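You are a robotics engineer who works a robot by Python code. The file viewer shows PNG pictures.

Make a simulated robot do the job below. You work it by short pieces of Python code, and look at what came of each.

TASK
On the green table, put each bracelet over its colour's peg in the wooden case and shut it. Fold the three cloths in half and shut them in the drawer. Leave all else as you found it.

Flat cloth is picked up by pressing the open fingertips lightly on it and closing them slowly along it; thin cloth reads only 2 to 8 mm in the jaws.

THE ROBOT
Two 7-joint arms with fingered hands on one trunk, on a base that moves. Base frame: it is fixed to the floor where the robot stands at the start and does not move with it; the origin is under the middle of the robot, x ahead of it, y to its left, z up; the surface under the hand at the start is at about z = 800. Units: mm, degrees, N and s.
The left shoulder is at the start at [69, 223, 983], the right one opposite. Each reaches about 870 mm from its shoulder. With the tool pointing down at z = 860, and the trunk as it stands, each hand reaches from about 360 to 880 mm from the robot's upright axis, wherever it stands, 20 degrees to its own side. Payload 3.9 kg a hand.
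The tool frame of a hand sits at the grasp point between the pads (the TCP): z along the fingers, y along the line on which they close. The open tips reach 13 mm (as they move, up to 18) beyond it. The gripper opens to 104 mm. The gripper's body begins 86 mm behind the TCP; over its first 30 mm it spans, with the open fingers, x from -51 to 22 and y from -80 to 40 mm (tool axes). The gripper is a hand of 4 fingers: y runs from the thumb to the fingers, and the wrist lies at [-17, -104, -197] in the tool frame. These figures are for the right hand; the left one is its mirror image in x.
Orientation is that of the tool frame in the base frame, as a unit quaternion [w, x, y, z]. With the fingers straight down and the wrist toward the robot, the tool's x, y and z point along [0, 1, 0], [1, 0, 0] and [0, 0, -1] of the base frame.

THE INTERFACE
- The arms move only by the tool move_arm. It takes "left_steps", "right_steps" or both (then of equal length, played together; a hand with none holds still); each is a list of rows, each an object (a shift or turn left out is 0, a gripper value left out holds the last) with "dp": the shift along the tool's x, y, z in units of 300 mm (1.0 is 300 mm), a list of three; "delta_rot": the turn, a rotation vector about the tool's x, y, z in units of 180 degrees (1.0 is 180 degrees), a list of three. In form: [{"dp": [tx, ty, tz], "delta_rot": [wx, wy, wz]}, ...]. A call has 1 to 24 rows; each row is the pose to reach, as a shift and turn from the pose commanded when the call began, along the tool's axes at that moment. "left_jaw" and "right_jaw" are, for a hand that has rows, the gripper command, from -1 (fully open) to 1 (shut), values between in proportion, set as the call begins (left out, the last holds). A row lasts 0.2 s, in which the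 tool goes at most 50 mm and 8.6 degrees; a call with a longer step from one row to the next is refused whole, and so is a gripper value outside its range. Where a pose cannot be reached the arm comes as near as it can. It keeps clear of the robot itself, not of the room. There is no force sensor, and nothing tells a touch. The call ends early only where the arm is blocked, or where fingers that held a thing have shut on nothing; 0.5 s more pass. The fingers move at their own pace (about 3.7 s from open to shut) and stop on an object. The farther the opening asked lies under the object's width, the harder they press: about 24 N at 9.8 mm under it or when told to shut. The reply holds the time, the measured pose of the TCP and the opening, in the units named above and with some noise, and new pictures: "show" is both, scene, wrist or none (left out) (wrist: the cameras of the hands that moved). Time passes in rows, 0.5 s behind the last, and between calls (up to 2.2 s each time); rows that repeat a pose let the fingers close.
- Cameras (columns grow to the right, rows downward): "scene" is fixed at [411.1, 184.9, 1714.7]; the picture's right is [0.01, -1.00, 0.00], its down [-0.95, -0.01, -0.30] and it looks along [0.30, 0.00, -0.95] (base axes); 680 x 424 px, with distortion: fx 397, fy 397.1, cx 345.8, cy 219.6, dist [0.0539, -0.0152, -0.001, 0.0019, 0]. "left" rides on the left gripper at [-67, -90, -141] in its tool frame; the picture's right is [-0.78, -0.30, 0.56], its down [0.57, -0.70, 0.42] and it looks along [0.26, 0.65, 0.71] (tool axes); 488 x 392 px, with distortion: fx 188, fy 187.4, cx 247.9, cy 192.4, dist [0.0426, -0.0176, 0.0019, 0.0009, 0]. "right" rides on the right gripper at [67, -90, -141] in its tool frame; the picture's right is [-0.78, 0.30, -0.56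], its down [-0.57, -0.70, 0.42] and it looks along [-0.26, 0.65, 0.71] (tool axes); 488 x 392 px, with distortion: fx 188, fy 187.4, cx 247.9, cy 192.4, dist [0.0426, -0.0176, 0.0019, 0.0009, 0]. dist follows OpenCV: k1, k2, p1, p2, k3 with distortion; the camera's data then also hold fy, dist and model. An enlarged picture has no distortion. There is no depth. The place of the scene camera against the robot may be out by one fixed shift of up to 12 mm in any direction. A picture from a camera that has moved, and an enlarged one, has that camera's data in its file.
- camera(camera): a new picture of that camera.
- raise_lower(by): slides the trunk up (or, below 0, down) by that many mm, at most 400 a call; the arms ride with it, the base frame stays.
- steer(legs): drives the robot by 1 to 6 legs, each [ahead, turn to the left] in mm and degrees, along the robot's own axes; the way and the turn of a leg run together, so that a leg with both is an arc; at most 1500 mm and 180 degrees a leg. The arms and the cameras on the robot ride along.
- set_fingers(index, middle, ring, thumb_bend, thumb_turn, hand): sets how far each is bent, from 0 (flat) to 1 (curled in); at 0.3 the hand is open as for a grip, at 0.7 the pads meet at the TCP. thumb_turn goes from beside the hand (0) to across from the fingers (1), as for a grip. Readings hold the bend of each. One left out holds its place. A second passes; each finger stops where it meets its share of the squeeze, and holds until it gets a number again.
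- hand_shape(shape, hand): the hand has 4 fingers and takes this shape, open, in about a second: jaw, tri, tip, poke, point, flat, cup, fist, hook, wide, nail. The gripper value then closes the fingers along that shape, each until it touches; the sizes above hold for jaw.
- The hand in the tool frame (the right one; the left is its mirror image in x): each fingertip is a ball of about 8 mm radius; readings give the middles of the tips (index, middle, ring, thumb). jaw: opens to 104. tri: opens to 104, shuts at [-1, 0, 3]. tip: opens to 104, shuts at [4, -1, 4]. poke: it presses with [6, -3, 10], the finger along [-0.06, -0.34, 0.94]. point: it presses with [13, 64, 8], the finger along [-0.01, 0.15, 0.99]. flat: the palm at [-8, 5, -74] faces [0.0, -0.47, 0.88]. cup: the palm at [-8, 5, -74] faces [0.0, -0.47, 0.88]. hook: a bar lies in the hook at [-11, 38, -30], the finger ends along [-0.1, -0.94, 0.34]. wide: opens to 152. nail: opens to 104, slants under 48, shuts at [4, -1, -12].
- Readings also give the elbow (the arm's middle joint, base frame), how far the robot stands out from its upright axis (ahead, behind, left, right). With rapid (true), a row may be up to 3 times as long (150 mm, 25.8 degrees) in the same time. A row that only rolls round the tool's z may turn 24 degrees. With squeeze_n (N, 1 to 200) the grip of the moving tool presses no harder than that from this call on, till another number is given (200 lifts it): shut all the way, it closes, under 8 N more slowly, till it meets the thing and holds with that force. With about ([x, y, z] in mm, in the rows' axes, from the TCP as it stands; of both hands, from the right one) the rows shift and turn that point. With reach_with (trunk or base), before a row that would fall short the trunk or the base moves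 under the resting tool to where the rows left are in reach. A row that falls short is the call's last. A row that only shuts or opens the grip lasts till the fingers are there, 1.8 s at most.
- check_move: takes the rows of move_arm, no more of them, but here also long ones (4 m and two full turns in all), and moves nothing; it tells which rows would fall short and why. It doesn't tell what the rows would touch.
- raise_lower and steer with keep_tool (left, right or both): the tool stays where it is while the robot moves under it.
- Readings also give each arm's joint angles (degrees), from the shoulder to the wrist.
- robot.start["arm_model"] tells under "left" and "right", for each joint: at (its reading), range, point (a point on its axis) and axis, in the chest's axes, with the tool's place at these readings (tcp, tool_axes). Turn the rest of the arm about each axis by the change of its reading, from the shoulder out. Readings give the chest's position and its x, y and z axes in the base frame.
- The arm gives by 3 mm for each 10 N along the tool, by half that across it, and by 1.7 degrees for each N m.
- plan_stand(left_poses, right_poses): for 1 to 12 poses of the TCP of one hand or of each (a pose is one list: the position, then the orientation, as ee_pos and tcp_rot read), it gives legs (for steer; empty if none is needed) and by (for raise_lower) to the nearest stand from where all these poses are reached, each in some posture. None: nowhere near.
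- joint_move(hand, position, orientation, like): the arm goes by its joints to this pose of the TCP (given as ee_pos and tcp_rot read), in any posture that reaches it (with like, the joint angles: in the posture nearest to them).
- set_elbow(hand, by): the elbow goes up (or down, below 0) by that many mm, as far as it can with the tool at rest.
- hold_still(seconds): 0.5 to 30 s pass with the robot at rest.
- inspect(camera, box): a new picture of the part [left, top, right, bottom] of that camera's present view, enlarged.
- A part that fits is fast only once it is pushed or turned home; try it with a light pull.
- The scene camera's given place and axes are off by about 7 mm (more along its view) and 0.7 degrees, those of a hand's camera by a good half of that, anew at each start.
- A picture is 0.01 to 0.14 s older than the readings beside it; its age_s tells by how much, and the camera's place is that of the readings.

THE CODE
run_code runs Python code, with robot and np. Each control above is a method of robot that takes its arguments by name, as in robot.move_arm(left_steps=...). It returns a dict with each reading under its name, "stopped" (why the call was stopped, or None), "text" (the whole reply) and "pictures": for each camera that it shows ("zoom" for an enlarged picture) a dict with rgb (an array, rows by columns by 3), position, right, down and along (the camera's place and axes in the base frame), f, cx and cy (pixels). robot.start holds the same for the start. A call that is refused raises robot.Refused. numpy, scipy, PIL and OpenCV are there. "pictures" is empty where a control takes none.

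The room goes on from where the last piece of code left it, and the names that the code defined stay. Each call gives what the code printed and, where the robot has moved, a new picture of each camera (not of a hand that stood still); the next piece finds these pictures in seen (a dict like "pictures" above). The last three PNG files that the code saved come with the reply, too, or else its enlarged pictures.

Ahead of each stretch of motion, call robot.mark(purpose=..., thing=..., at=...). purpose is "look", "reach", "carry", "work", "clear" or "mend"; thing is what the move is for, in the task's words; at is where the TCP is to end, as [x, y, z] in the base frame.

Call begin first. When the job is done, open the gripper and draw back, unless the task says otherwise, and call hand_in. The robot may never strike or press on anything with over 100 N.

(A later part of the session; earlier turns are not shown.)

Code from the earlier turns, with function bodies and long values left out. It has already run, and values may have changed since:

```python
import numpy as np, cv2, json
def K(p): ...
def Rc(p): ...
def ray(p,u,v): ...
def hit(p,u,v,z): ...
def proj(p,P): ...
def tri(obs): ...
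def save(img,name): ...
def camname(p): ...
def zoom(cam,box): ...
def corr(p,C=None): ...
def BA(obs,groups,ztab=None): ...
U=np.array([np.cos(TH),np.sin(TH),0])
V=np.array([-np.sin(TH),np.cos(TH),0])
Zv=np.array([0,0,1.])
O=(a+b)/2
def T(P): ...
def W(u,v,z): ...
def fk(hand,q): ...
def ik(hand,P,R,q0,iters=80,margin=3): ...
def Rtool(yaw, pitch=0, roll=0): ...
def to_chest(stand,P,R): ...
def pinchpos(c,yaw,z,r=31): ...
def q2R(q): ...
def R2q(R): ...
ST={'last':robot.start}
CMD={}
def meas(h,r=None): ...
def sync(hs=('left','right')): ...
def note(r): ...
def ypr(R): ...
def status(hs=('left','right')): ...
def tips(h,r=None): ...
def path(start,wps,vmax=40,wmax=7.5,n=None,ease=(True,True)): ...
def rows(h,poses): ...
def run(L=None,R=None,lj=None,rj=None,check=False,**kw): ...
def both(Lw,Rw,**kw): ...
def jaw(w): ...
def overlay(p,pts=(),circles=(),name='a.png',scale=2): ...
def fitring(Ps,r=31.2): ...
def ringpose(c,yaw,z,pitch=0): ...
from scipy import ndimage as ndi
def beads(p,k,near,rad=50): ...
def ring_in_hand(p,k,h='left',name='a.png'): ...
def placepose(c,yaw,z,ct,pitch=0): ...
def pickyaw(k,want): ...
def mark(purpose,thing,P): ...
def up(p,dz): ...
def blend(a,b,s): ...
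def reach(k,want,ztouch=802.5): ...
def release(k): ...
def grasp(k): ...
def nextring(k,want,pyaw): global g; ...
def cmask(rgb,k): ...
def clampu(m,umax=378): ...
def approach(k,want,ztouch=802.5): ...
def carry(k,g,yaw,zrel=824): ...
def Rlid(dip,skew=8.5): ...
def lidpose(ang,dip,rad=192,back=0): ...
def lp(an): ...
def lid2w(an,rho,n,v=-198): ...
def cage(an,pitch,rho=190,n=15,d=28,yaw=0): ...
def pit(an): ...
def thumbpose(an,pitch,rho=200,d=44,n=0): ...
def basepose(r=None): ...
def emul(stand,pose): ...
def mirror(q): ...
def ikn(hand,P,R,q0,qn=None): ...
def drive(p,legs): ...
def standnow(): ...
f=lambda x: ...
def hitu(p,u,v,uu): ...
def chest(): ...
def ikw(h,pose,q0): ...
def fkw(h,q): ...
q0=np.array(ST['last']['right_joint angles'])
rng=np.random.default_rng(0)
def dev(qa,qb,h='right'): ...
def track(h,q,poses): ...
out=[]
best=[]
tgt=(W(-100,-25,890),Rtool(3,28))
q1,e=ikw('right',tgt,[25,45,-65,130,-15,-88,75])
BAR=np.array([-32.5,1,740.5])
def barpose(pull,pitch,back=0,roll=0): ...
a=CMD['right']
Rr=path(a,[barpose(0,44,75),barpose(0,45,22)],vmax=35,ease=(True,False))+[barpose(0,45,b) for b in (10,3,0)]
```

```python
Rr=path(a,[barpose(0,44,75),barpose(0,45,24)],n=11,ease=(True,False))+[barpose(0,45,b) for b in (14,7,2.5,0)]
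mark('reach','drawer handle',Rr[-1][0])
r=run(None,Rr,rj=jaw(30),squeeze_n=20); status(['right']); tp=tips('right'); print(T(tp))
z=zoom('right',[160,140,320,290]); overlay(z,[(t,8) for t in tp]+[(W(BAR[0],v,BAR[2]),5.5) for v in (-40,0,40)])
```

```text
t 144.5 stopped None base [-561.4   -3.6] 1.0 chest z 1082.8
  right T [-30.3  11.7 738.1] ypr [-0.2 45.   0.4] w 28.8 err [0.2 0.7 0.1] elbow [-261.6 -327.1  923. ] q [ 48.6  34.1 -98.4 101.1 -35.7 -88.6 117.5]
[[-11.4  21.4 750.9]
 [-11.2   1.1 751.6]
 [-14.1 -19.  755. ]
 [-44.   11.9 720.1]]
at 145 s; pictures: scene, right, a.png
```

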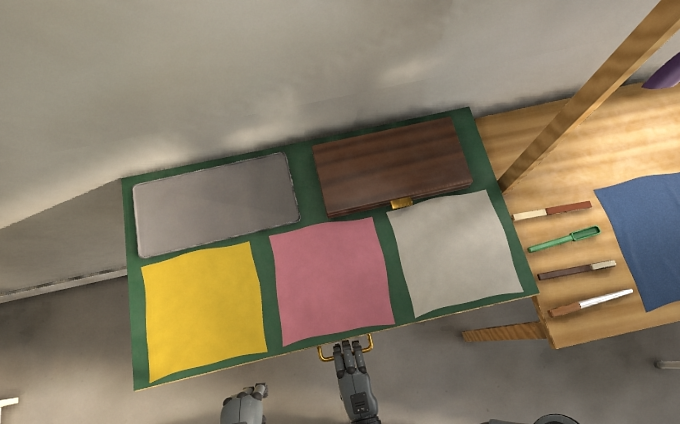

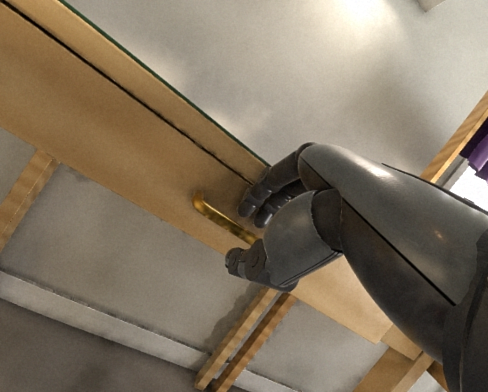

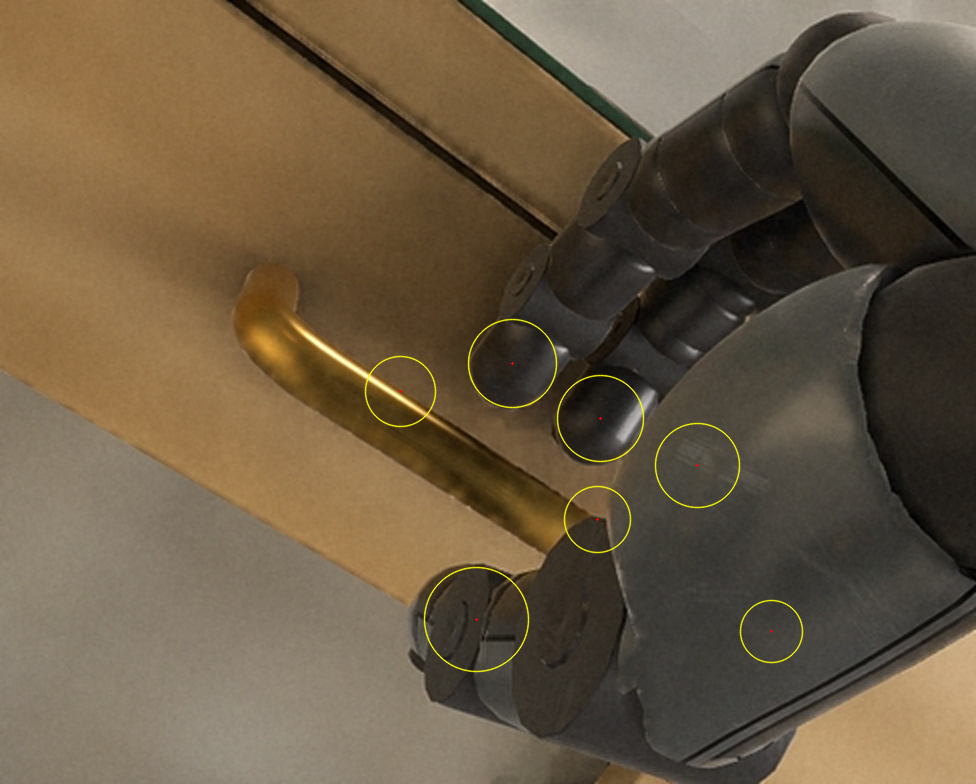

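```python
BAR=np.array([-32,1,735.5])
p=barpose(0,45)
r=run(None,[p]*6,rj=1,squeeze_n=24); status(['right']); print(r['right_fingertips'])
z=zoom('right',[160,140,320,290]); save(z['rgb'],'a.png')
if r['right_grip_width']>4:
    mark('work','drawer',barpose(200,45)[0])
    r=run(None,[barpose(x,45) for x in (3,10,22,40,62,86,110,134,156,175,189,197,200)]); status(['right']); print(r['right_fingertips'])
    z=zoom('scene',[110,270,560,424]); save(z['rgb'],'b.png')
```

```text
t 146.2 stopped None base [-561.3   -3.6] 1.0 chest z 1082.5
  right T [-27.9  11.3 728.8] ypr [-0.4 44.8  0.2] w 1.1 err [ 2.2  0.8 -4.2] elbow [-261.8 -325.2  920. ] q [ 48.2  33.6 -98.6  99.6 -35.9 -87.9 118.2]
[[7.5, 6.8, 3.2], [-11.1, 6.5, 3.4], [-30.3, 11.1, 0.3], [0.1, -4.0, 1.4]]
at 146 s; pictures: scene, right, a.png
```

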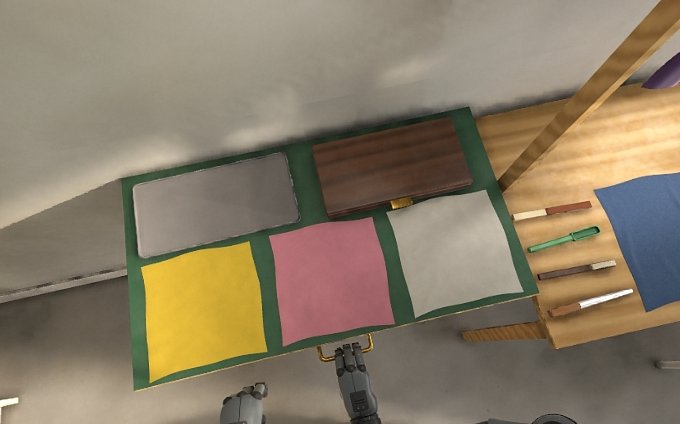

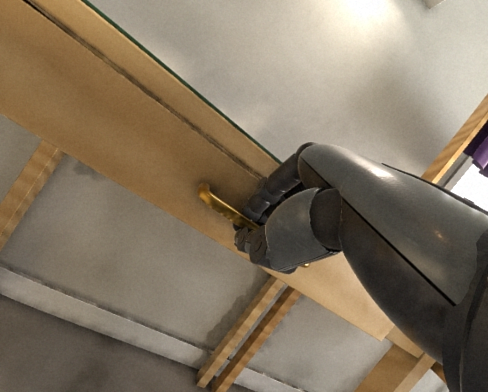

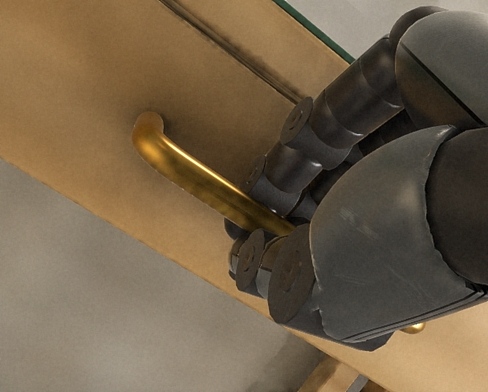

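```python
P0,R0=CMD['right']; P0=P0+np.array([0,0,-4.5])+1.0*V*0; 
def pullpose(x): return (P0-U*x,R0)
mark('work','drawer',pullpose(200)[0])
r=run(None,[pullpose(x) for x in (2,9,21,39,61,85,109,133,155,174,188,197,200)]); status(['right']); print(r['right_fingertips'])
z=zoom('scene',[110,270,560,424]); save(z['rgb'],'b.png')
```

```text
t 149.2 stopped None base [-561.4   -3.6] 1.0 chest z 1082.4
  right T [-228.    10.8  725.2] ypr [-0.3 45.2 -0.1] w 0.4 err [ 2.2  0.3 -3.3] elbow [-388.4 -340.2  835. ] q [  19.6   31.   -99.6  111.   -65.8 -100.2  104.7]
[[7.0, 5.9, 2.6], [-11.7, 4.8, 2.0], [-29.4, 9.8, -1.0], [0.1, -3.3, 1.4]]
at 149 s; pictures: scene, right, b.png
```

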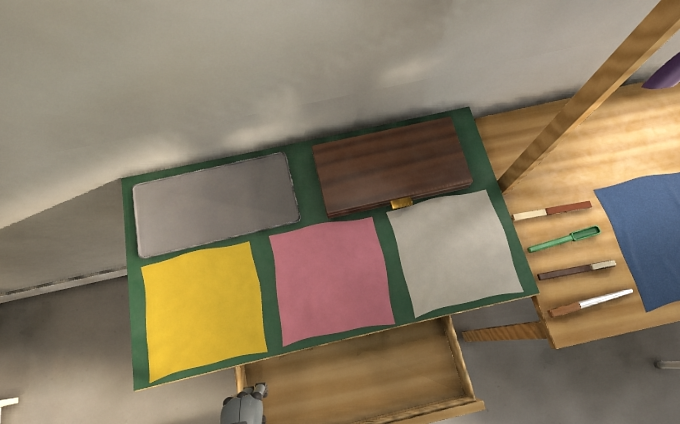

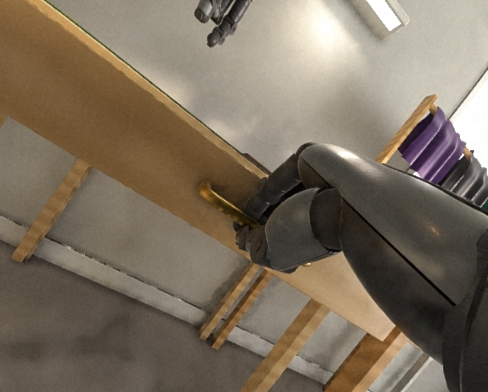

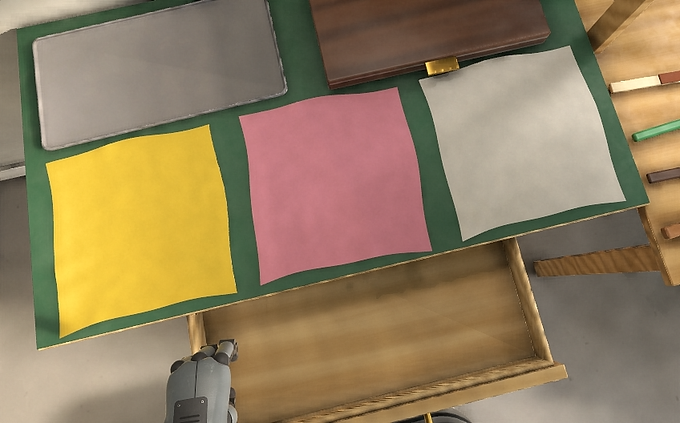

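```python
ze1=zoom('scene',[400,295,510,424]); save(ze1['rgb'],'a.png')
pl=robot.camera(camera='left')['pictures']['left']; pl['cam']='left'; save(cv2.resize(pl['rgb'],None,fx=2,fy=2,interpolation=cv2.INTER_CUBIC),'b.png')
ze2=zoom('scene',[200,340,320,424]); save(ze2['rgb'],'c.png')
```

```text
at 149 s; pictures: a.png, b.png, c.png
```

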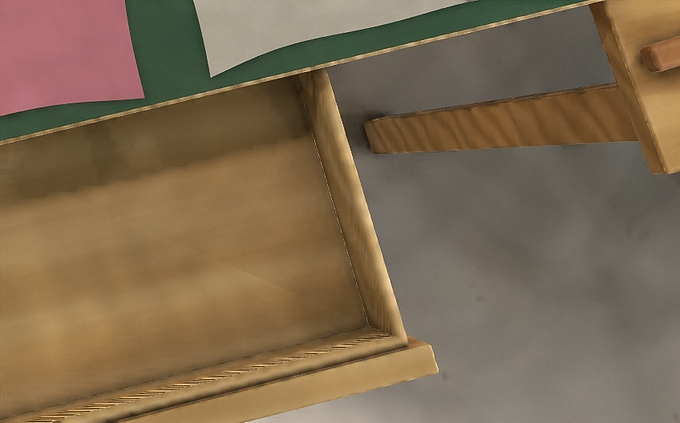

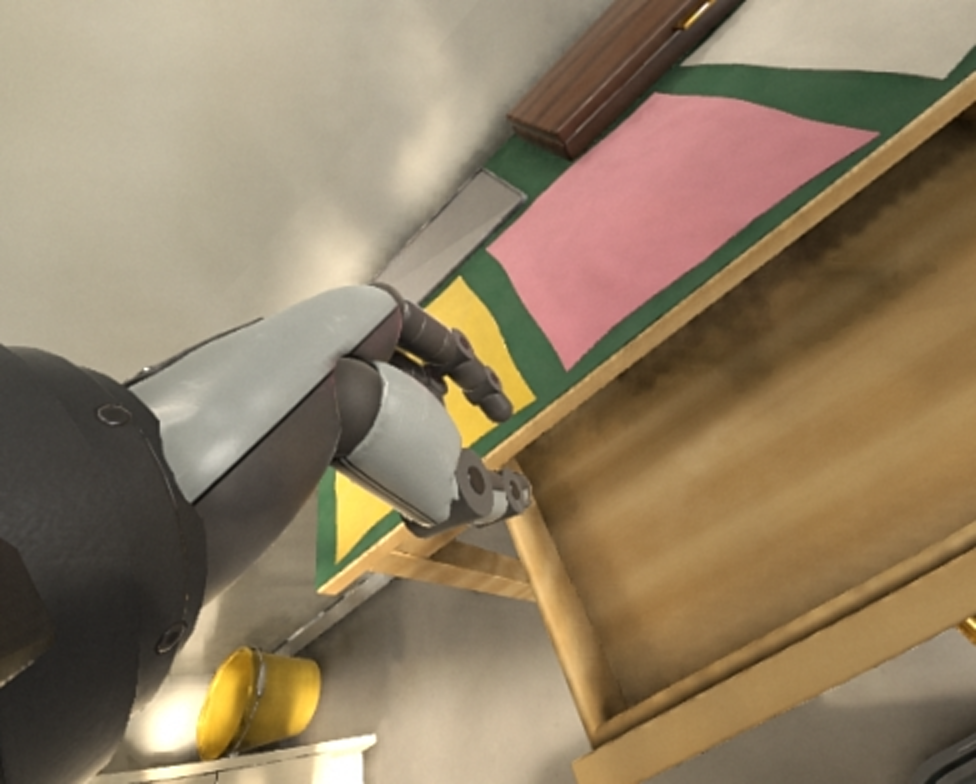

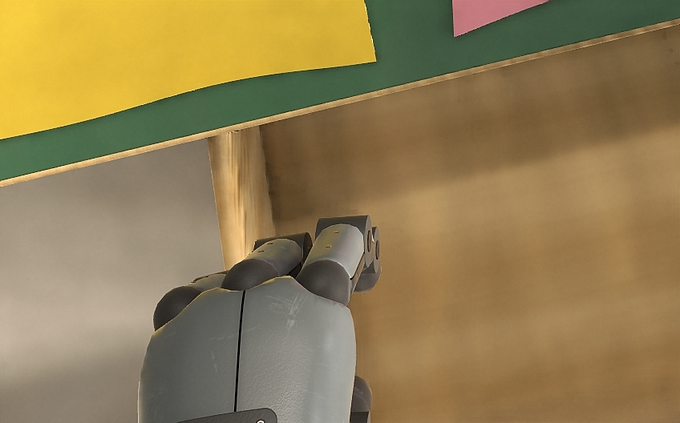

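```python
e1,e2,lq=corr(ze1),corr(ze2),corr(pl)
print('front panel top corners',T(hit(e1,431,346,774)),T(hit(e1,410,338,774)),T(hit(e1,438,372,700)))
for z_ in (700,710,720,730): print(z_,'floor FR corner',T(hit(e1,367,326,z_)),'floor right',T(hit(e1,313,135,z_)),'floor left (scene)',T(hit(e2,262,150,z_)),'floor left (hand)',T(hit(lq,622/2,706/2,z_)),T(hit(lq,545/2,520/2,z_)))
for z_ in (755,765,772): print(z_,'wall top inner FR',T(hit(e1,392,335,z_)),'outer',T(hit(e1,406,345,z_)),'left outer (scene)',T(hit(e2,211,160,z_)),'left outer (hand)',T(hit(lq,592/2,745/2,z_)),T(hit(lq,510/2,530/2,z_)),'inner',T(hit(lq,604/2,724/2,z_)))
```

```text
front panel top corners [-186.3 -261.1  774. ] [-178.8 -249.4  774. ] [-216.2 -280.7  700. ]
700 floor FR corner [-177.3 -241.9  700. ] floor right [ -45.9 -243.2  700. ] floor left (scene) [-13.8 242.6 700. ] floor left (hand) [-170.7  248.7  700. ] [-28.7 243.9 700. ]
710 floor FR corner [-175.8 -239.6  710. ] floor right [ -45.7 -240.8  710. ] floor left (scene) [-13.8 240.1 710. ] floor left (hand) [-171.5  244.8  710. ] [-33.8 240.1 710. ]
720 floor FR corner [-174.2 -237.2  720. ] floor right [ -45.4 -238.5  720. ] floor left (scene) [-13.9 237.6 720. ] floor left (hand) [-172.3  240.9  720. ] [-38.8 236.3 720. ]
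730 floor FR corner [-172.6 -234.9  730. ] floor right [ -45.2 -236.1  730. ] floor left (scene) [-14.  235.1 730. ] floor left (hand) [-173.1  237.   730. ] [-43.8 232.6 730. ]
755 wall top inner FR [-177.6 -243.4  755. ] outer [-185.5 -250.5  755. ] left outer (scene) [-13.3 251.4 755. ] left outer (hand) [-183.7  254.1  755. ] [-45.9 256.1 755. ] inner [-178.2  242.1  755. ]
765 wall top inner FR [-176.  -240.9  765. ] outer [-183.7 -247.9  765. ] left outer (scene) [-13.4 248.6 765. ] left outer (hand) [-184.2  249.2  765. ] [-51.4 251.1 765. ] inner [-178.9  237.6  765. ]
772 wall top inner FR [-174.8 -239.2  772. ] outer [-182.5 -246.1  772. ] left outer (scene) [-13.4 246.7 772. ] left outer (hand) [-184.5  245.8  772. ] [-55.1 247.7 772. ] inner [-179.4  234.5  772. ]
at 149 s; pictures: none, as the robot has not moved
```

```python
PULL=200
for x in (215,230,245):
    r=run(None,[pullpose(PULL+(x-PULL)*s_) for s_ in (0.45,0.85,1)])
    e=(meas('right')[0]-CMD['right'][0])@U; print(x,round(e,1),r['right_grip_width'],r['stopped'])
    if e>4.5 or r['stopped']: 
        PULL=x-(e-2.2); r=run(None,[pullpose(PULL-2)]); break
    PULL=x
status(['right']); print(PULL)
```

```text
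215 2.8 0.4 None
230 2.5 0.2 None
245 3.0 0.2 None
t 151.8 stopped None base [-561.4   -3.6] 1.0 chest z 1083.3
  right T [-272.2   10.5  724.9] ypr [-0.2 45.3 -0.2] w 0.2 err [ 3.1  0.2 -3.6] elbow [-440.4 -342.5  823.1] q [  9.5  30.6 -98.2 110.8 -75.6 -98.4 102. ]
245
at 152 s; pictures: scene, right
```

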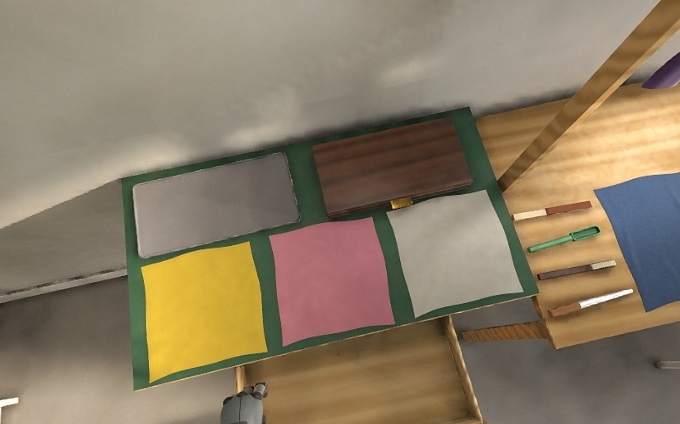

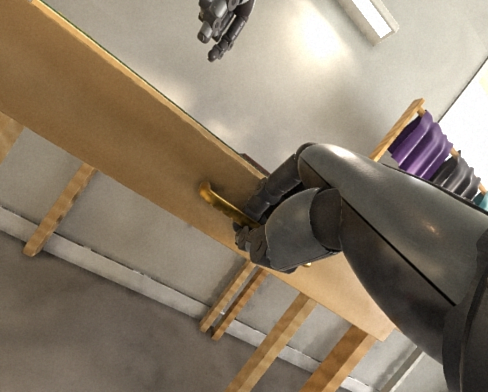

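```python
def ortho(p,z,u0=-260,u1=300,v0=-460,v1=460,s=1.0):
    """top view of the plane z: rows = -u, columns = -v"""
    q=corr(p); uu=np.arange(u1,u0,-1/s); vv=np.arange(v1,v0,-1/s); UU,VV=np.meshgrid(uu,vv,indexing='ij')
    P=O+UU[...,None]*U+VV[...,None]*V+z*Zv; c=(P.reshape(-1,3)-q['position'])@Rc(q)
    x=c[:,:2]/np.maximum(c[:,2:],1e-3)
    if 'dist' in q:
        k1,k2,p1,p2,k3=q['dist']; r2=(x**2).sum(1); bad=r2>3.2; f_=1+k1*r2+k2*r2**2
        x=np.stack([x[:,0]*f_+2*p1*x[:,0]*x[:,1]+p2*(r2+2*x[:,0]**2),x[:,1]*f_+p1*(r2+2*x[:,1]**2)+2*p2*x[:,0]*x[:,1]],1); x[bad]=1e3
    mx=(x[:,0]*q['f']+q['cx']).reshape(UU.shape).astype(np.float32); my=(x[:,1]*q.get('fy',q['f'])+q['cy']).reshape(UU.shape).astype(np.float32)
    mx[(c[:,2]<1).reshape(UU.shape)]=-10
    return cv2.remap(p['rgb'],mx,my,cv2.INTER_LINEAR),uu,vv
def grid(im,uu,vv,step=50):
    im=im.copy()
    for u in range(-400,500,step):
        i=int(np.argmin(abs(uu-u)))
        if abs(uu[i]-u)<1: im[i,::4]=255; cv2.putText(im,str(u),(2,i-2),0,0.4,(255,255,255),1)
    for v in range(-500,500,step):
        j=int(np.argmin(abs(vv-v)))
        if abs(vv[j]-v)<1: im[::4,j]=255; cv2.putText(im,str(v),(j+2,12),0,0.4,(255,255,255),1)
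    return im
zc3=zoom('scene',[125,175,545,395])
im,uu,vv=ortho(zc3,802.5,u0=-20,u1=300); save(grid(im,uu,vv),'a.png')
hsv=cv2.cvtColor(cv2.GaussianBlur(im,(0,0),1).astype(np.float32)/255,cv2.COLOR_RGB2HSV)
green=(abs(hsv[...,0]-135)<35)&(hsv[...,1]>0.25)
CL={}
for k,vc in dict(yellow=290,pink=0,white=-288).items():
    m=~green; m[uu<2]=False; m[uu>282]=False
    lab,n=ndi.label(ndi.binary_opening(m,iterations=2)); m=lab==lab[np.argmin(abs(uu-130)),np.argmin(abs(vv-vc))]
    j0=np.argmin(abs(vv-vc)); print(k)
    for u in (20,70,133,190,245):
        i=np.argmin(abs(uu-u)); js=np.nonzero(m[i])[0]; print('  u',u,'v',vv[js[0]],vv[js[-1]])
    for dv in (105,80,40,0,-40,-80,-105):
        j=np.argmin(abs(vv-vc-dv)); is_=np.nonzero(m[:,j])[0]; print('  v',vc+dv,'u',uu[is_[-1]],uu[is_[0]],'mid',(uu[is_[-1]]+uu[is_[0]])/2)
```

```text
yellow
  u 20 v 415.0 163.0
  u 70 v 415.0 163.0
  u 133 v 416.0 158.0
  u 190 v 412.0 160.0
  u 245 v 418.0 165.0
  v 395 u 7.0 261.0 mid 134.0
  v 370 u 11.0 262.0 mid 136.5
  v 330 u 13.0 267.0 mid 140.0
  v 290 u 12.0 270.0 mid 141.0
  v 250 u 14.0 267.0 mid 140.5
  v 210 u 13.0 263.0 mid 138.0
  v 185 u 11.0 264.0 mid 137.5
pink
  u 20 v 133.0 -120.0
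  u 70 v 129.0 -123.0
  u 133 v 127.0 -133.0
  u 190 v 121.0 -133.0
  u 245 v 121.0 -139.0
  v 105 u 15.0 267.0 mid 141.0
  v 80 u 15.0 267.0 mid 141.0
  v 40 u 15.0 269.0 mid 142.0
  v 0 u 12.0 271.0 mid 141.5
  v -40 u 13.0 266.0 mid 139.5
  v -80 u 9.0 261.0 mid 135.0
  v -105 u 4.0 264.0 mid 134.0
white
  u 20 v -164.0 -459.0
  u 70 v -164.0 -459.0
  u 133 v -164.0 -459.0
  u 190 v -168.0 -459.0
  u 245 v -164.0 -459.0
  v -183 u 10.0 282.0 mid 146.0
  v -208 u 14.0 282.0 mid 148.0
  v -248 u 15.0 282.0 mid 148.5
  v -288 u 14.0 282.0 mid 148.0
  v -328 u 16.0 282.0 mid 149.0
  v -368 u 14.0 282.0 mid 148.0
  v -393 u 11.0 266.0 mid 138.5
at 152 s; pictures: a.png
```

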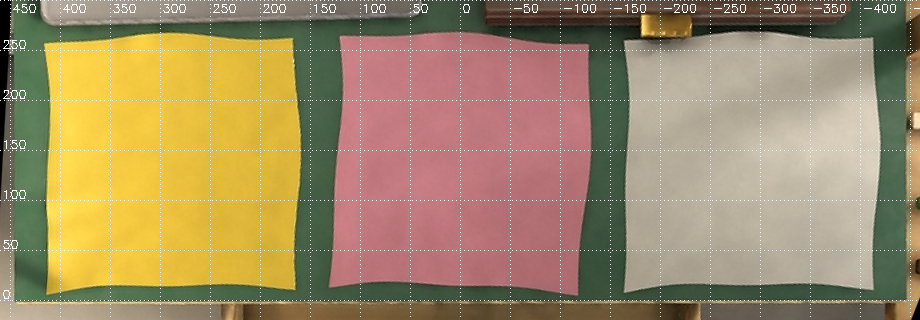

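```python
a=CMD['right']; am=meas('right')
w1=(am[0]-am[1][:,2]*32,a[1]); w2=(W(-300,-25,815),Rtool(0,38)); w3=(W(-215,-75,865),Rtool(0,18)); w4=(W(-60,-112,880),Rtool(-2,2))
Rr=path(am,[w1,w2,w3,w4],vmax=38)
Ll=path(CMD['left'],[(W(-55,112,880),Rtool(-2,2))],n=len(Rr))
print(len(Rr)); r=run(Ll,Rr,check=True)
for P,R in Rr: print(T(P),'thumb',T(P+R@[0,-30,2]),'thumb base',T(P+R@[0,-69,-50]),'wrist',T(P+R@[-17,-104,-197]))
```

```text
12
right hand would fall short: row 3, 4, 5, 6, 7, 8, 9, 10, 11, 12 (row 3: the arm would meet the robot's body; short by 6.0 mm and 1.0 degrees; another posture of the arm reaches the last pose; with reach_with the robot looks for a place from which the rows are in reach)
left fingertips at the last pose, as now bent (base frame): [[372.0, 291.0, 877.0], [344.0, 306.0, 926.0], [336.0, 324.0, 934.0], [328.0, 292.0, 877.0]]
right fingertips at the last pose, as now bent (base frame): [[401.0, 85.0, 877.0], [402.0, 67.0, 878.0], [412.0, 49.0, 881.0], [393.0, 76.0, 878.0]]
[-289.6   12.   738.1] thumb [-309.4   12.   715.4] thumb base [-373.7   12.1  724.3] wrist [-502.7   -4.7  803.1]
[-296.5    2.5  767.4] thumb [-316.8    2.5  745.2] thumb base [-380.9    2.5  755.6] wrist [-508.1  -14.5  837.3]
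[-299.3  -16.6  801.1] thumb [-320.9  -16.6  780.2] thumb base [-384.3  -16.6  794.6] wrist [-506.   -33.6  884.2]
[-296.8  -31.8  825. ] thumb [-320.   -31.8  805.9] thumb base [-382.   -31.8  825.5] wrist [-496.1  -48.8  924.6]
[-272.9  -50.   844.5] thumb [-298.3  -50.   828.3] thumb base [-357.5  -50.   855. ] wrist [-459.1  -67.   966.8]
[-237.7  -67.4  859.3] thumb [-264.8  -67.4  846.3] thumb base [-320.3  -67.4  880.1] wrist [-407.3  -84.4 1003.7]
[-204.4  -77.6  866.9] thumb [-232.6  -77.6  856.5] thumb base [-284.7  -77.6  895.3] wrist [-359.9  -94.6 1026.4]
[-172.1  -85.6  871.9] thumb [-201.   -85.5  863.7] thumb base [-250.   -85.3  906.4] wrist [-315.1 -102.1 1042.8]
[-138.5  -93.7  876. ] thumb [-167.9  -93.3  869.7] thumb base [-213.9  -92.8  915.7] wrist [-269.7 -109.3 1056.2]
[-103.6 -101.9  878.7] thumb [-133.4 -101.3  874.2] thumb base [-176.6 -100.4  922.7] wrist [-224.4 -116.5 1066.2]
[ -74.8 -108.6  879.9] thumb [-104.6 -107.7  876.4] thumb base [-146.1 -106.5  926.4] wrist [-188.8 -122.2 1071.5]
[ -60. -112.  880.] thumb [ -89.9 -111.   877. ] thumb base [-130.7 -109.5  927.6] wrist [-171.3 -125.1 1073.3]
at 152 s; pictures: scene
```

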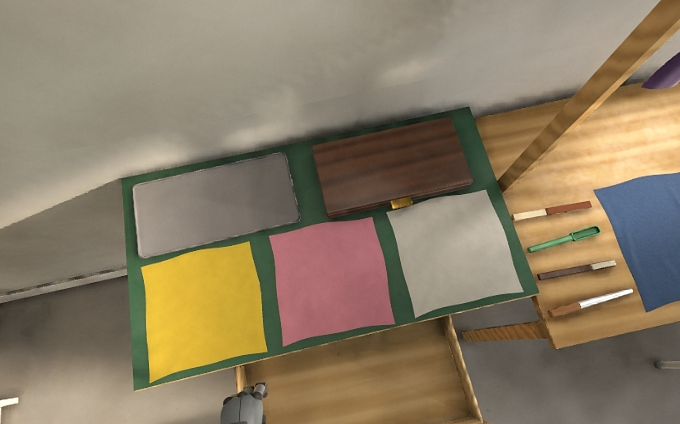

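```python
def em(stand,zc,pose):
    P,R=emul(stand,pose); return (P-[0,0,zc-ST['last']['chest position'][2]],R)
for stand,zc in [((-520,0,0),1150),((-520,0,0),1190),((-500,0,0),1190),((-540,0,0),1150)]:
    seq=[(W(137,104,900),Rtool(0)),(W(137,-186,860),Rtool(-5)),(W(137,-186,815),Rtool(-5)),(W(137,-186,950),Rtool(-5)),(W(0,0,940),Rtool(-3)),(W(-120,104,900),Rtool(0,-12)),(W(-205,104,850),Rtool(0,-20)),(W(-190,104,815),Rtool(0,-20)),(W(-85,104,725),Rtool(0,-20))]
    r=robot.check_move(left_steps=rows('left',[em(stand,zc,p) for p in seq])); print(stand,zc,r['text'].split('\n')[0][:300])
    q_=ST['last']['left_joint angles']
    for p in seq:
        q_,e=ikw('left',em(stand,zc,p),q_); 
        if p is seq[2] or p is seq[6] or p is seq[8]: print('    ',q_,round(e),'elbow z',round(fkw('left',q_)[2][3][2]+zc-1083))
```

```text
(-520, 0, 0) 1150 left hand would fall short: row 7 (row 7: joint 4, 6 at its end (1 is at the shoulder); short by 75.0 mm and 6.0 degrees; another posture of the arm reaches the last pose; with reach_with the robot looks for a place from which the rows are in reach)
     [ 64.3 -12.7 -53.7  40.1  14.4 -64.6  61.8] 0 elbow z 1029
     [ -19.4   -9.5  -41.   139.8  -29.  -112.    14.3] 0 elbow z 876
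     [ -5.9 -10.7 -22.3 109.  -17.2 -91.   15.5] 0 elbow z 867
(-520, 0, 0) 1190 every row is in reach
     [ 64.6 -17.  -55.1  29.1  13.8 -56.7  62.8] 0 elbow z 1070
     [ -13.4   14.3  -42.8  140.7   -9.8 -108.1   37. ] 0 elbow z 908
     [ -0.6  11.6 -33.8 107.4  -0.5 -86.4  35.5] 0 elbow z 904
(-500, 0, 0) 1190 left hand would fall short: row 7 (row 7: the arm would meet the robot's body; short by 11.0 mm and 1.0 degrees; another posture of the arm reaches the last pose; with reach_with the robot looks for a place from which the rows are in reach)
     [ 58.6 -13.2 -55.8  41.4   9.8 -62.8  64.5] 0 elbow z 1046
     [ -25.2    0.8  -43.6  140.5  -24.3 -104.3   22.3] 0 elbow z 919
     [ -9.2  -2.3 -27.4 108.2 -12.6 -85.5  22.6] 0 elbow z 902
(-540, 0, 0) 1150 left hand would fall short: row 7 (row 7: joint 4, 6 at its end (1 is at the shoulder); short by 20.0 mm and 2.0 degrees; another posture of the arm reaches the last pose; with reach_with the robot looks for a place from which the rows are in reach)
     [ 71.4 -17.3 -53.2  25.3  19.4 -57.4  59.3] 0 elbow z 1057
     [ -16.   -12.7  -37.3  136.5  -28.6 -112.    12.1] 0 elbow z 876
     [ -2.1 -12.6 -19.1 105.2 -17.4 -90.5  14.1] 0 elbow z 869
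at 152 s; pictures: scene
```

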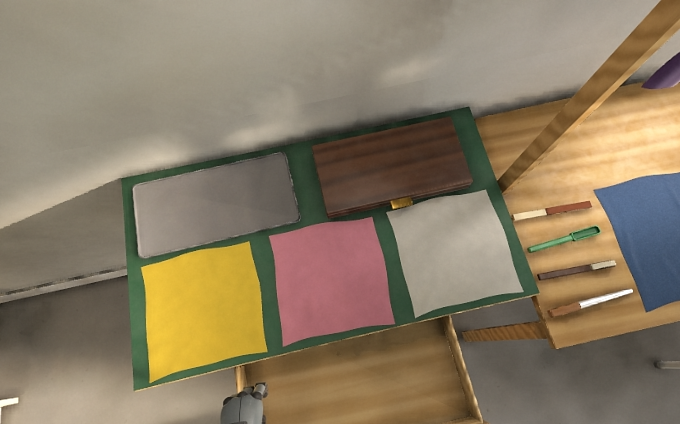

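```python
a=CMD['right']; am=meas('right'); z_=a[1][:,2]
p0=(a[0]+0.6*(am[0]-a[0]),a[1])
Rr=[p0]*6+[(p0[0]-z_*d,a[1]) for d in (6,16,27,34,36)]
r=run(None,Rr,check=True)
if 'short' not in r['text']:
    mark('clear','drawer handle',Rr[-1][0]+[0,0,115])
    r=run(None,Rr,rj=jaw(40)); status(['right']); print(T(tips('right')))
    z=zoom('right',[160,140,320,290]); save(z['rgb'],'a.png')
```

```text
every row is in reach
right fingertips at the last pose, as now bent (base frame): [[141.0, 152.0, 753.0], [143.0, 134.0, 752.0], [149.0, 116.0, 758.0], [135.0, 144.0, 748.0]]
t 154.3 stopped None base [-561.4   -3.6] 1.0 chest z 1083.4
  right T [-298.2   11.1  750.6] ypr [-0.2 45.4 -0.1] w 39.8 err [ 0.5  0.5 -1.2] elbow [-465.5 -344.1  820.1] q [  4.8  30.6 -98.2 114.8 -81.  -98.6  97.3]
[[-275.9   20.2  767.4]
 [-275.3    0.9  768.3]
 [-278.6  -21.   770.5]
 [-316.6   11.5  728.1]]
at 154 s; pictures: scene, right, a.png
```

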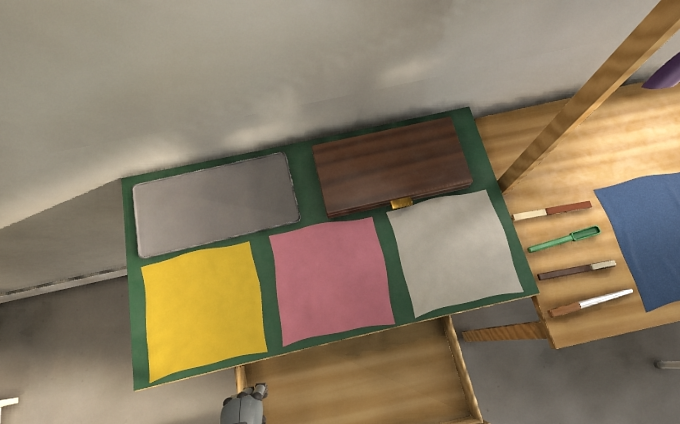

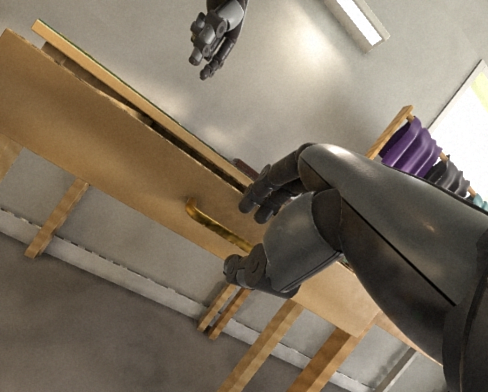

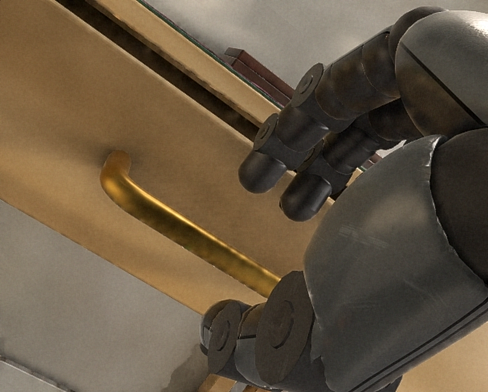

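```python
PINK=dict(L=(140.5,105),R=(134,-110))
def pinchposes(c,z,pitch=1,toe=0):
    yaw=-np.degrees(np.arctan2(c['L'][0]-c['R'][0],c['L'][1]-c['R'][1]))
    return (W(*c['L'],z),Rtool(yaw-toe,pitch)),(W(*c['R'],z),Rtool(yaw+toe,pitch))
pl_,pr_=pinchposes(PINK,845)
mark('reach','pink cloth',pr_[0])
r=note(robot.raise_lower(by=112)); sync()
r=note(robot.hand_shape(shape='jaw',hand='left'))
Rr=path(CMD['right'],[(W(-190,-35,868),Rtool(0,38)),(W(-40,-95,885),Rtool(0,15)),(W(100,-110,872),pr_[1]),pr_],vmax=42)
Ll=path(CMD['left'],[(W(95,112,900),pl_[1]),pl_],n=len(Rr))
print(len(Rr)); r=run(Ll,Rr,check=True)
if 'short' not in r['text']:
    r=run(Ll,Rr,lj=jaw(52),rj=jaw(52),squeeze_n=15); status()
    for h in ('left','right'): print(r[h+'_fingertips'],T(tips(h)))
```

```text
12
every row is in reach
left fingertips at the last pose, as now bent (base frame): [[602.0, 332.0, 844.0], [593.0, 354.0, 843.0], [586.0, 376.0, 845.0], [485.0, 322.0, 844.0]]
right fingertips at the last pose, as now bent (base frame): [[610.0, 138.0, 841.0], [614.0, 118.0, 840.0], [618.0, 97.0, 844.0], [556.0, 118.0, 841.0]]
t 160.2 stopped None base [-561.4   -3.6] 1.0 chest z 1194.8
  left T [140.3 104.6 846.3] ypr [-1.9  1.1 -0.1] w 51.5 err [-0.1 -0.4  1.3] elbow [-278.3  279.9 1000.9] q [ 40.3  19.6 -37.4  75.8  15.6 -66.1  41. ]
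  right T [ 134.1 -109.6  844.1] ypr [-1.6  0.7  0.3] w 50.6 err [ 0.   0.4 -0.9] elbow [-252.2 -335.6 1052.1] q [ 47.8  35.9 -57.   82.4  27.2 -63.1  61. ]
[[-9.3, 34.5, 4.8], [12.1, 33.5, 4.0], [32.4, 33.1, 1.0], [-0.4, -35.0, 2.7]] [[174.6  94.2 842.2]
 [174.3 115.6 842.9]
 [174.5 135.9 845.9]
 [105.4 105.3 842.9]]
[[9.5, 34.6, 4.2], [-11.1, 34.8, 4.1], [-32.0, 34.3, 0.1], [-0.1, -34.9, 2.9]] [[ 169.  -101.1  840.4]
 [ 168.6 -121.7  840.4]
 [ 167.5 -142.6  844.3]
 [  99.3 -108.7  840.8]]
at 160 s; pictures: scene, right, left
```

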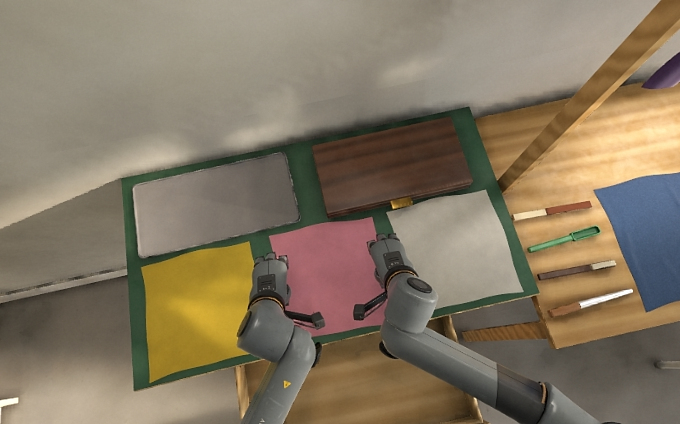

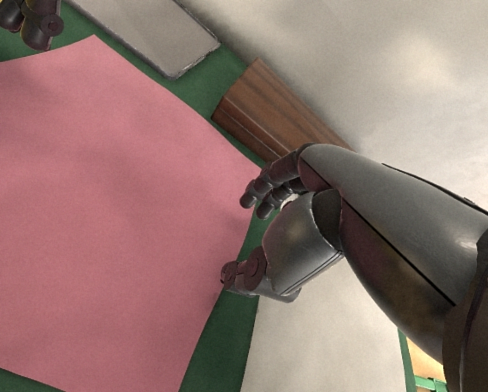

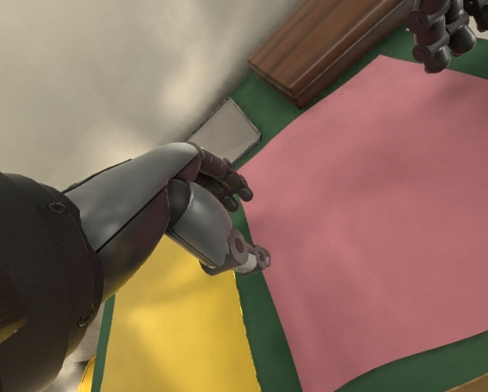

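```python
def cam(c):
    p=robot.camera(camera=c)['pictures'][c]; p['cam']=c; return p
pL,pR=seen['left']|{'cam':'left'},seen['right']|{'cam':'right'}
ims=[]
for p,z_ in ((pL,804),(zc3,802.5),(pR,804)):
    im,uu,vv=ortho(p,z_,u0=-20,u1=300,v0=-180,v1=180,s=1.25); ims.append(grid(im,uu,vv))
save(np.hstack(ims),'a.png')
for z_ in (800,804,808): print(z_,T(hit(corr(pL),381,54,z_)),T(hit(corr(pR),95,35,z_)))
```

```text
800 [ 267.5 -131.8  800. ] [281.8 135.3 800. ]
804 [ 262.7 -128.1  804. ] [276.6 131.2 804. ]
808 [ 257.8 -124.4  808. ] [271.5 127.1 808. ]
at 160 s; pictures: a.png
```

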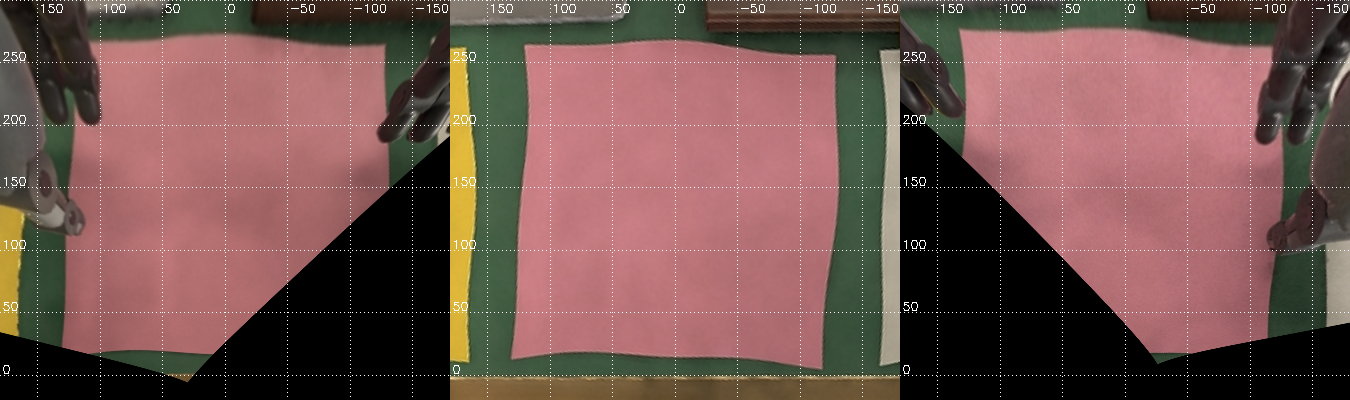

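```python
def errz(h): return meas(h)[0][2]-CMD[h][0][2]
E0={h:errz(h) for h in ('left','right')}
PINK=dict(L=(143.5,105),R=(137.5,-110))
pl_,pr_=pinchposes(PINK,816,pitch=1.2)
mark('reach','pink cloth',pr_[0])
Ll,Rr=both([pl_],[pr_],vmax=10)
r=run(Ll,Rr); status(); print(E0)
```

```text
t 161.6 stopped None base [-561.4   -3.6] 1.0 chest z 1194.8
  left T [142.4 104.7 817.6] ypr [-1.9  1.3 -0.1] w 51.5 err [-1.  -0.5  1.6] elbow [-280.7  274.3  997.2] q [ 39.8  18.3 -38.5  71.2  14.4 -61.6  41.5]
  right T [ 137.4 -108.3  819.8] ypr [-1.6  1.2  0.2] w 51.8 err [-0.5  1.6  3.8] elbow [-254.  -325.6 1044. ] q [ 47.   33.6 -58.2  78.1  25.  -59.7  61.4]
{'left': np.float64(1.2999999999999545), 'right': np.float64(-0.8999999999998636)}
at 162 s; pictures: scene, right, left
```

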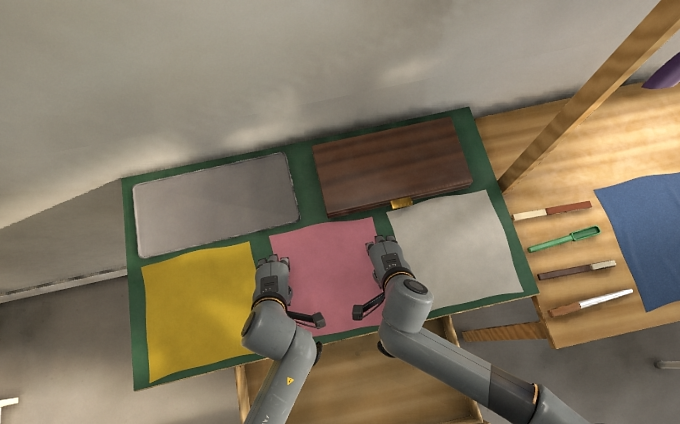

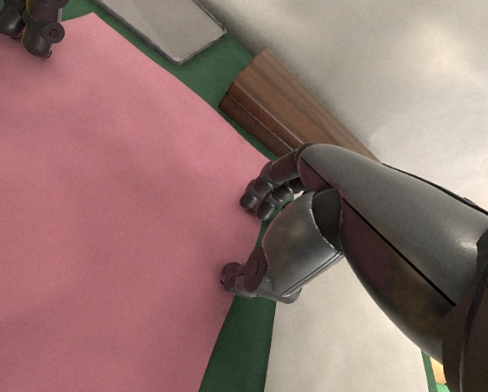

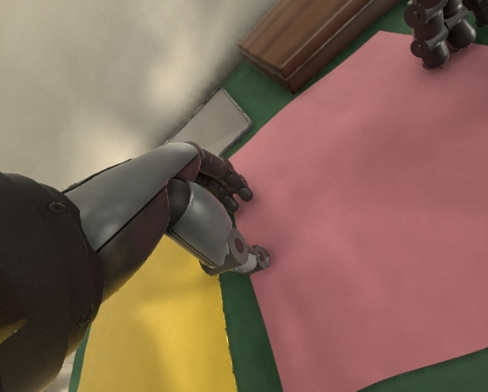

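```python
pl_=up(pl_,-2); pr_=up(pr_,1.8)
r=run([pl_],[pr_]); status()
if errz('left')>2.2:
    mark('work','pink cloth',pr_[0])
    r=run([pl_]*10,[pr_]*10,lj=1,rj=1,squeeze_n=15); status()
    for h in ('left','right'): print(r[h+'_fingertips'])
    z=zoom('left',[190,140,330,290]); save(z['rgb'],'a.png'); z=zoom('right',[160,140,320,290]); save(z['rgb'],'b.png')
```

```text
t 162.1 stopped None base [-561.4   -3.6] 1.0 chest z 1194.8
  left T [142.8 105.  815.6] ypr [-1.9  1.3 -0.1] w 51.7 err [-0.6 -0.2  1.6] elbow [-280.8  273.3  996.9] q [ 39.8  18.1 -38.6  70.8  14.3 -61.3  41.5]
  right T [ 137.4 -108.6  820.3] ypr [-1.5  1.   0.2] w 52.6 err [-0.4  1.3  2.5] elbow [-254.1 -326.8 1044.1] q [ 47.   33.7 -58.1  78.2  25.2 -59.8  61.3]
at 162 s; pictures: scene
```

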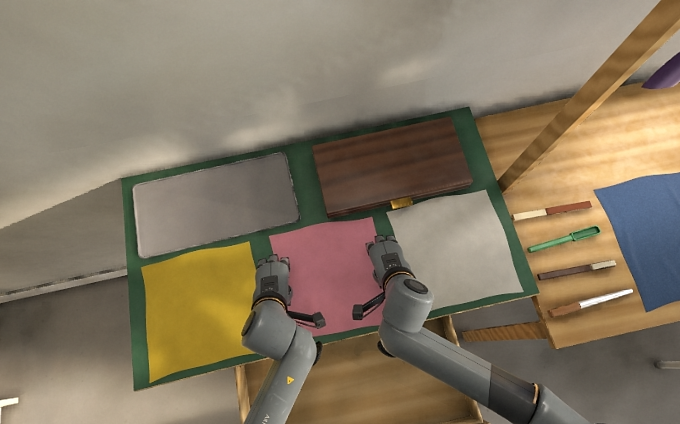

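```python
for i in range(3):
    pl_=up(pl_,-2.5); r=run([pl_],None); print(meas('left')[0][2],errz('left'))
    if errz('left')>3.0: break
status()
z=zoom('left',[190,140,330,290]); save(z['rgb'],'a.png')
```

```text
815.3 3.7999999999999545
t 162.6 stopped None base [-561.4   -3.6] 1.0 chest z 1194.8
  left T [143.2 104.4 815.3] ypr [-1.9  1.1 -0.1] w 52.0 err [-0.1 -0.6  3.8] elbow [-280.1  272.3  998. ] q [ 40.   18.  -38.6  70.4  14.4 -61.2  41.4]
  right T [ 137.2 -108.9  820.4] ypr [-1.5  1.   0.2] w 52.6 err [-0.6  1.   2.6] elbow [-254.1 -326.8 1044.1] q [ 47.   33.7 -58.1  78.2  25.3 -59.7  61.2]
at 163 s; pictures: scene, a.png
```

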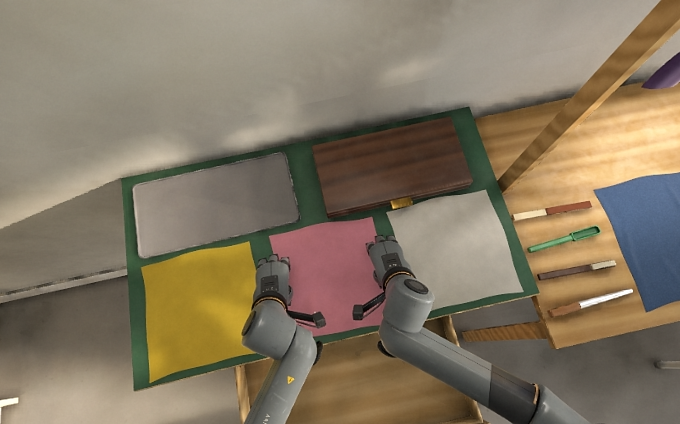

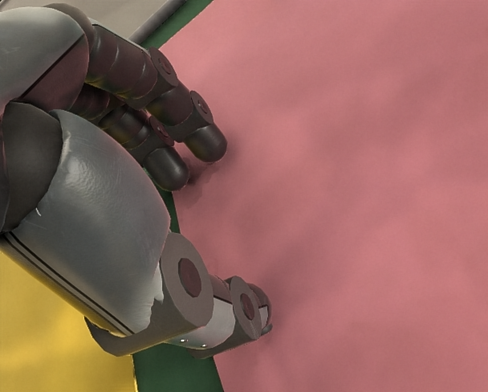

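```python
mark('work','pink cloth',pr_[0])
r=run([pl_]*11,[pr_]*11,lj=1,rj=1,squeeze_n=15); status()
for h in ('left','right'): print(r[h+'_fingertips'])
z=zoom('left',[190,140,330,290]); save(z['rgb'],'a.png'); z=zoom('right',[160,140,320,290]); save(z['rgb'],'b.png')
```

```text
t 167.4 stopped None base [-561.4   -3.6] 1.0 chest z 1194.9
  left T [142.2 103.6 815.6] ypr [-1.9  1.2 -0.2] w 0.0 err [-0.9 -1.7  4.1] elbow [-280.2  272.1  996.9] q [ 39.8  18.  -38.6  70.6  14.4 -61.2  41.5]
  right T [ 136.4 -108.2  820.2] ypr [-1.5  1.3  0.4] w 0.0 err [-1.5  1.5  2.4] elbow [-254.3 -326.8 1043. ] q [ 46.8  33.7 -58.1  78.3  24.9 -59.6  61.5]
[[-6.5, 1.2, 3.3], [10.9, -0.5, 4.9], [28.9, -0.2, 0.0], [2.0, -14.9, 4.2]]
[[6.1, -2.1, 1.1], [-10.6, -1.3, 3.2], [-29.3, -0.3, 1.1], [-0.1, -16.4, 1.8]]
at 167 s; pictures: scene, right, left, a.png, b.png
```

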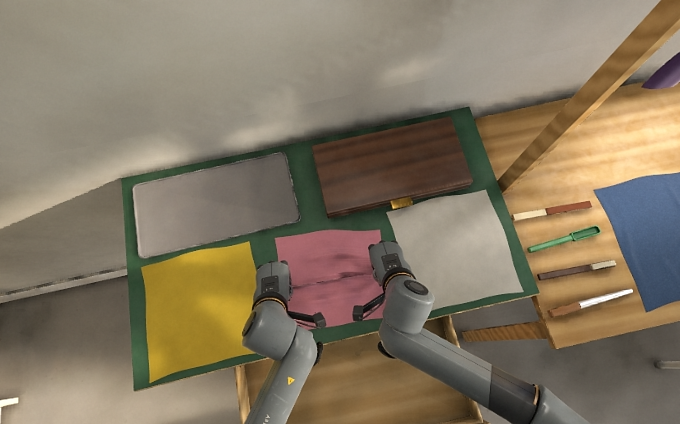

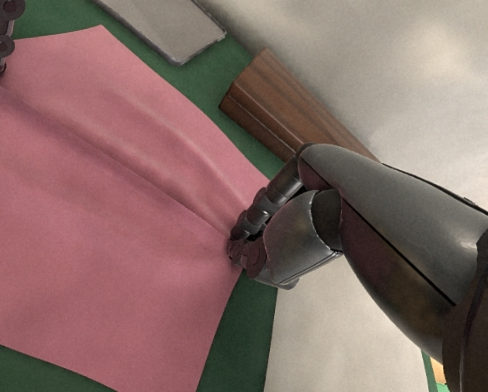

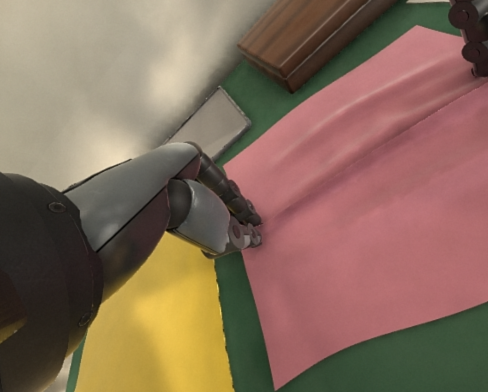

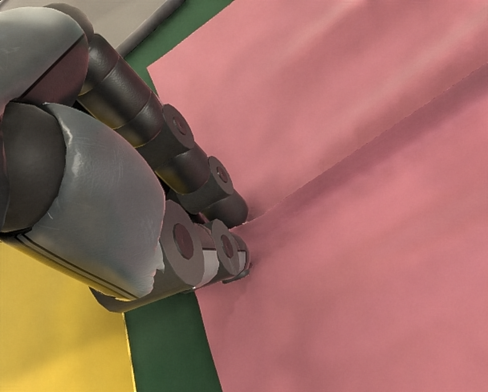

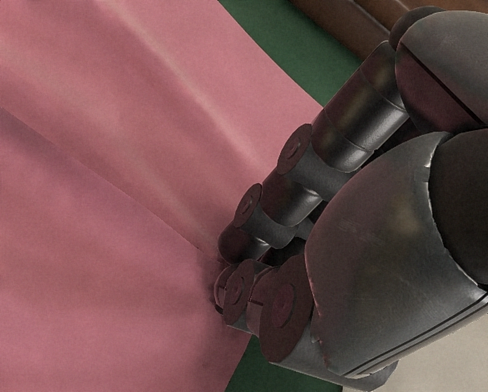

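```python
zc4=zoom('scene',[240,200,420,350]); 
im,uu,vv=ortho(zc4,802.5,u0=-20,u1=300,v0=-180,v1=180,s=2); save(grid(im,uu,vv),'a.png')
z=zoom('left',[215,195,295,265]); tp=tips('left'); overlay(z,[(t,7) for t in tp],name='b.png'); print(T(tp))
z=zoom('right',[200,215,280,285]); tp=tips('right'); overlay(z,[(t,7) for t in tp],name='c.png'); print(T(tp))
```

```text
[[143.3  97.  812.3]
 [142.2 114.4 810.7]
 [143.  132.4 815.5]
 [127.5 106.  811.1]]
[[ 134.5 -102.   819.1]
 [ 134.9 -118.7  816.9]
 [ 135.4 -137.5  818.9]
 [ 120.1 -107.9  818. ]]
at 167 s; pictures: a.png, b.png, c.png
```

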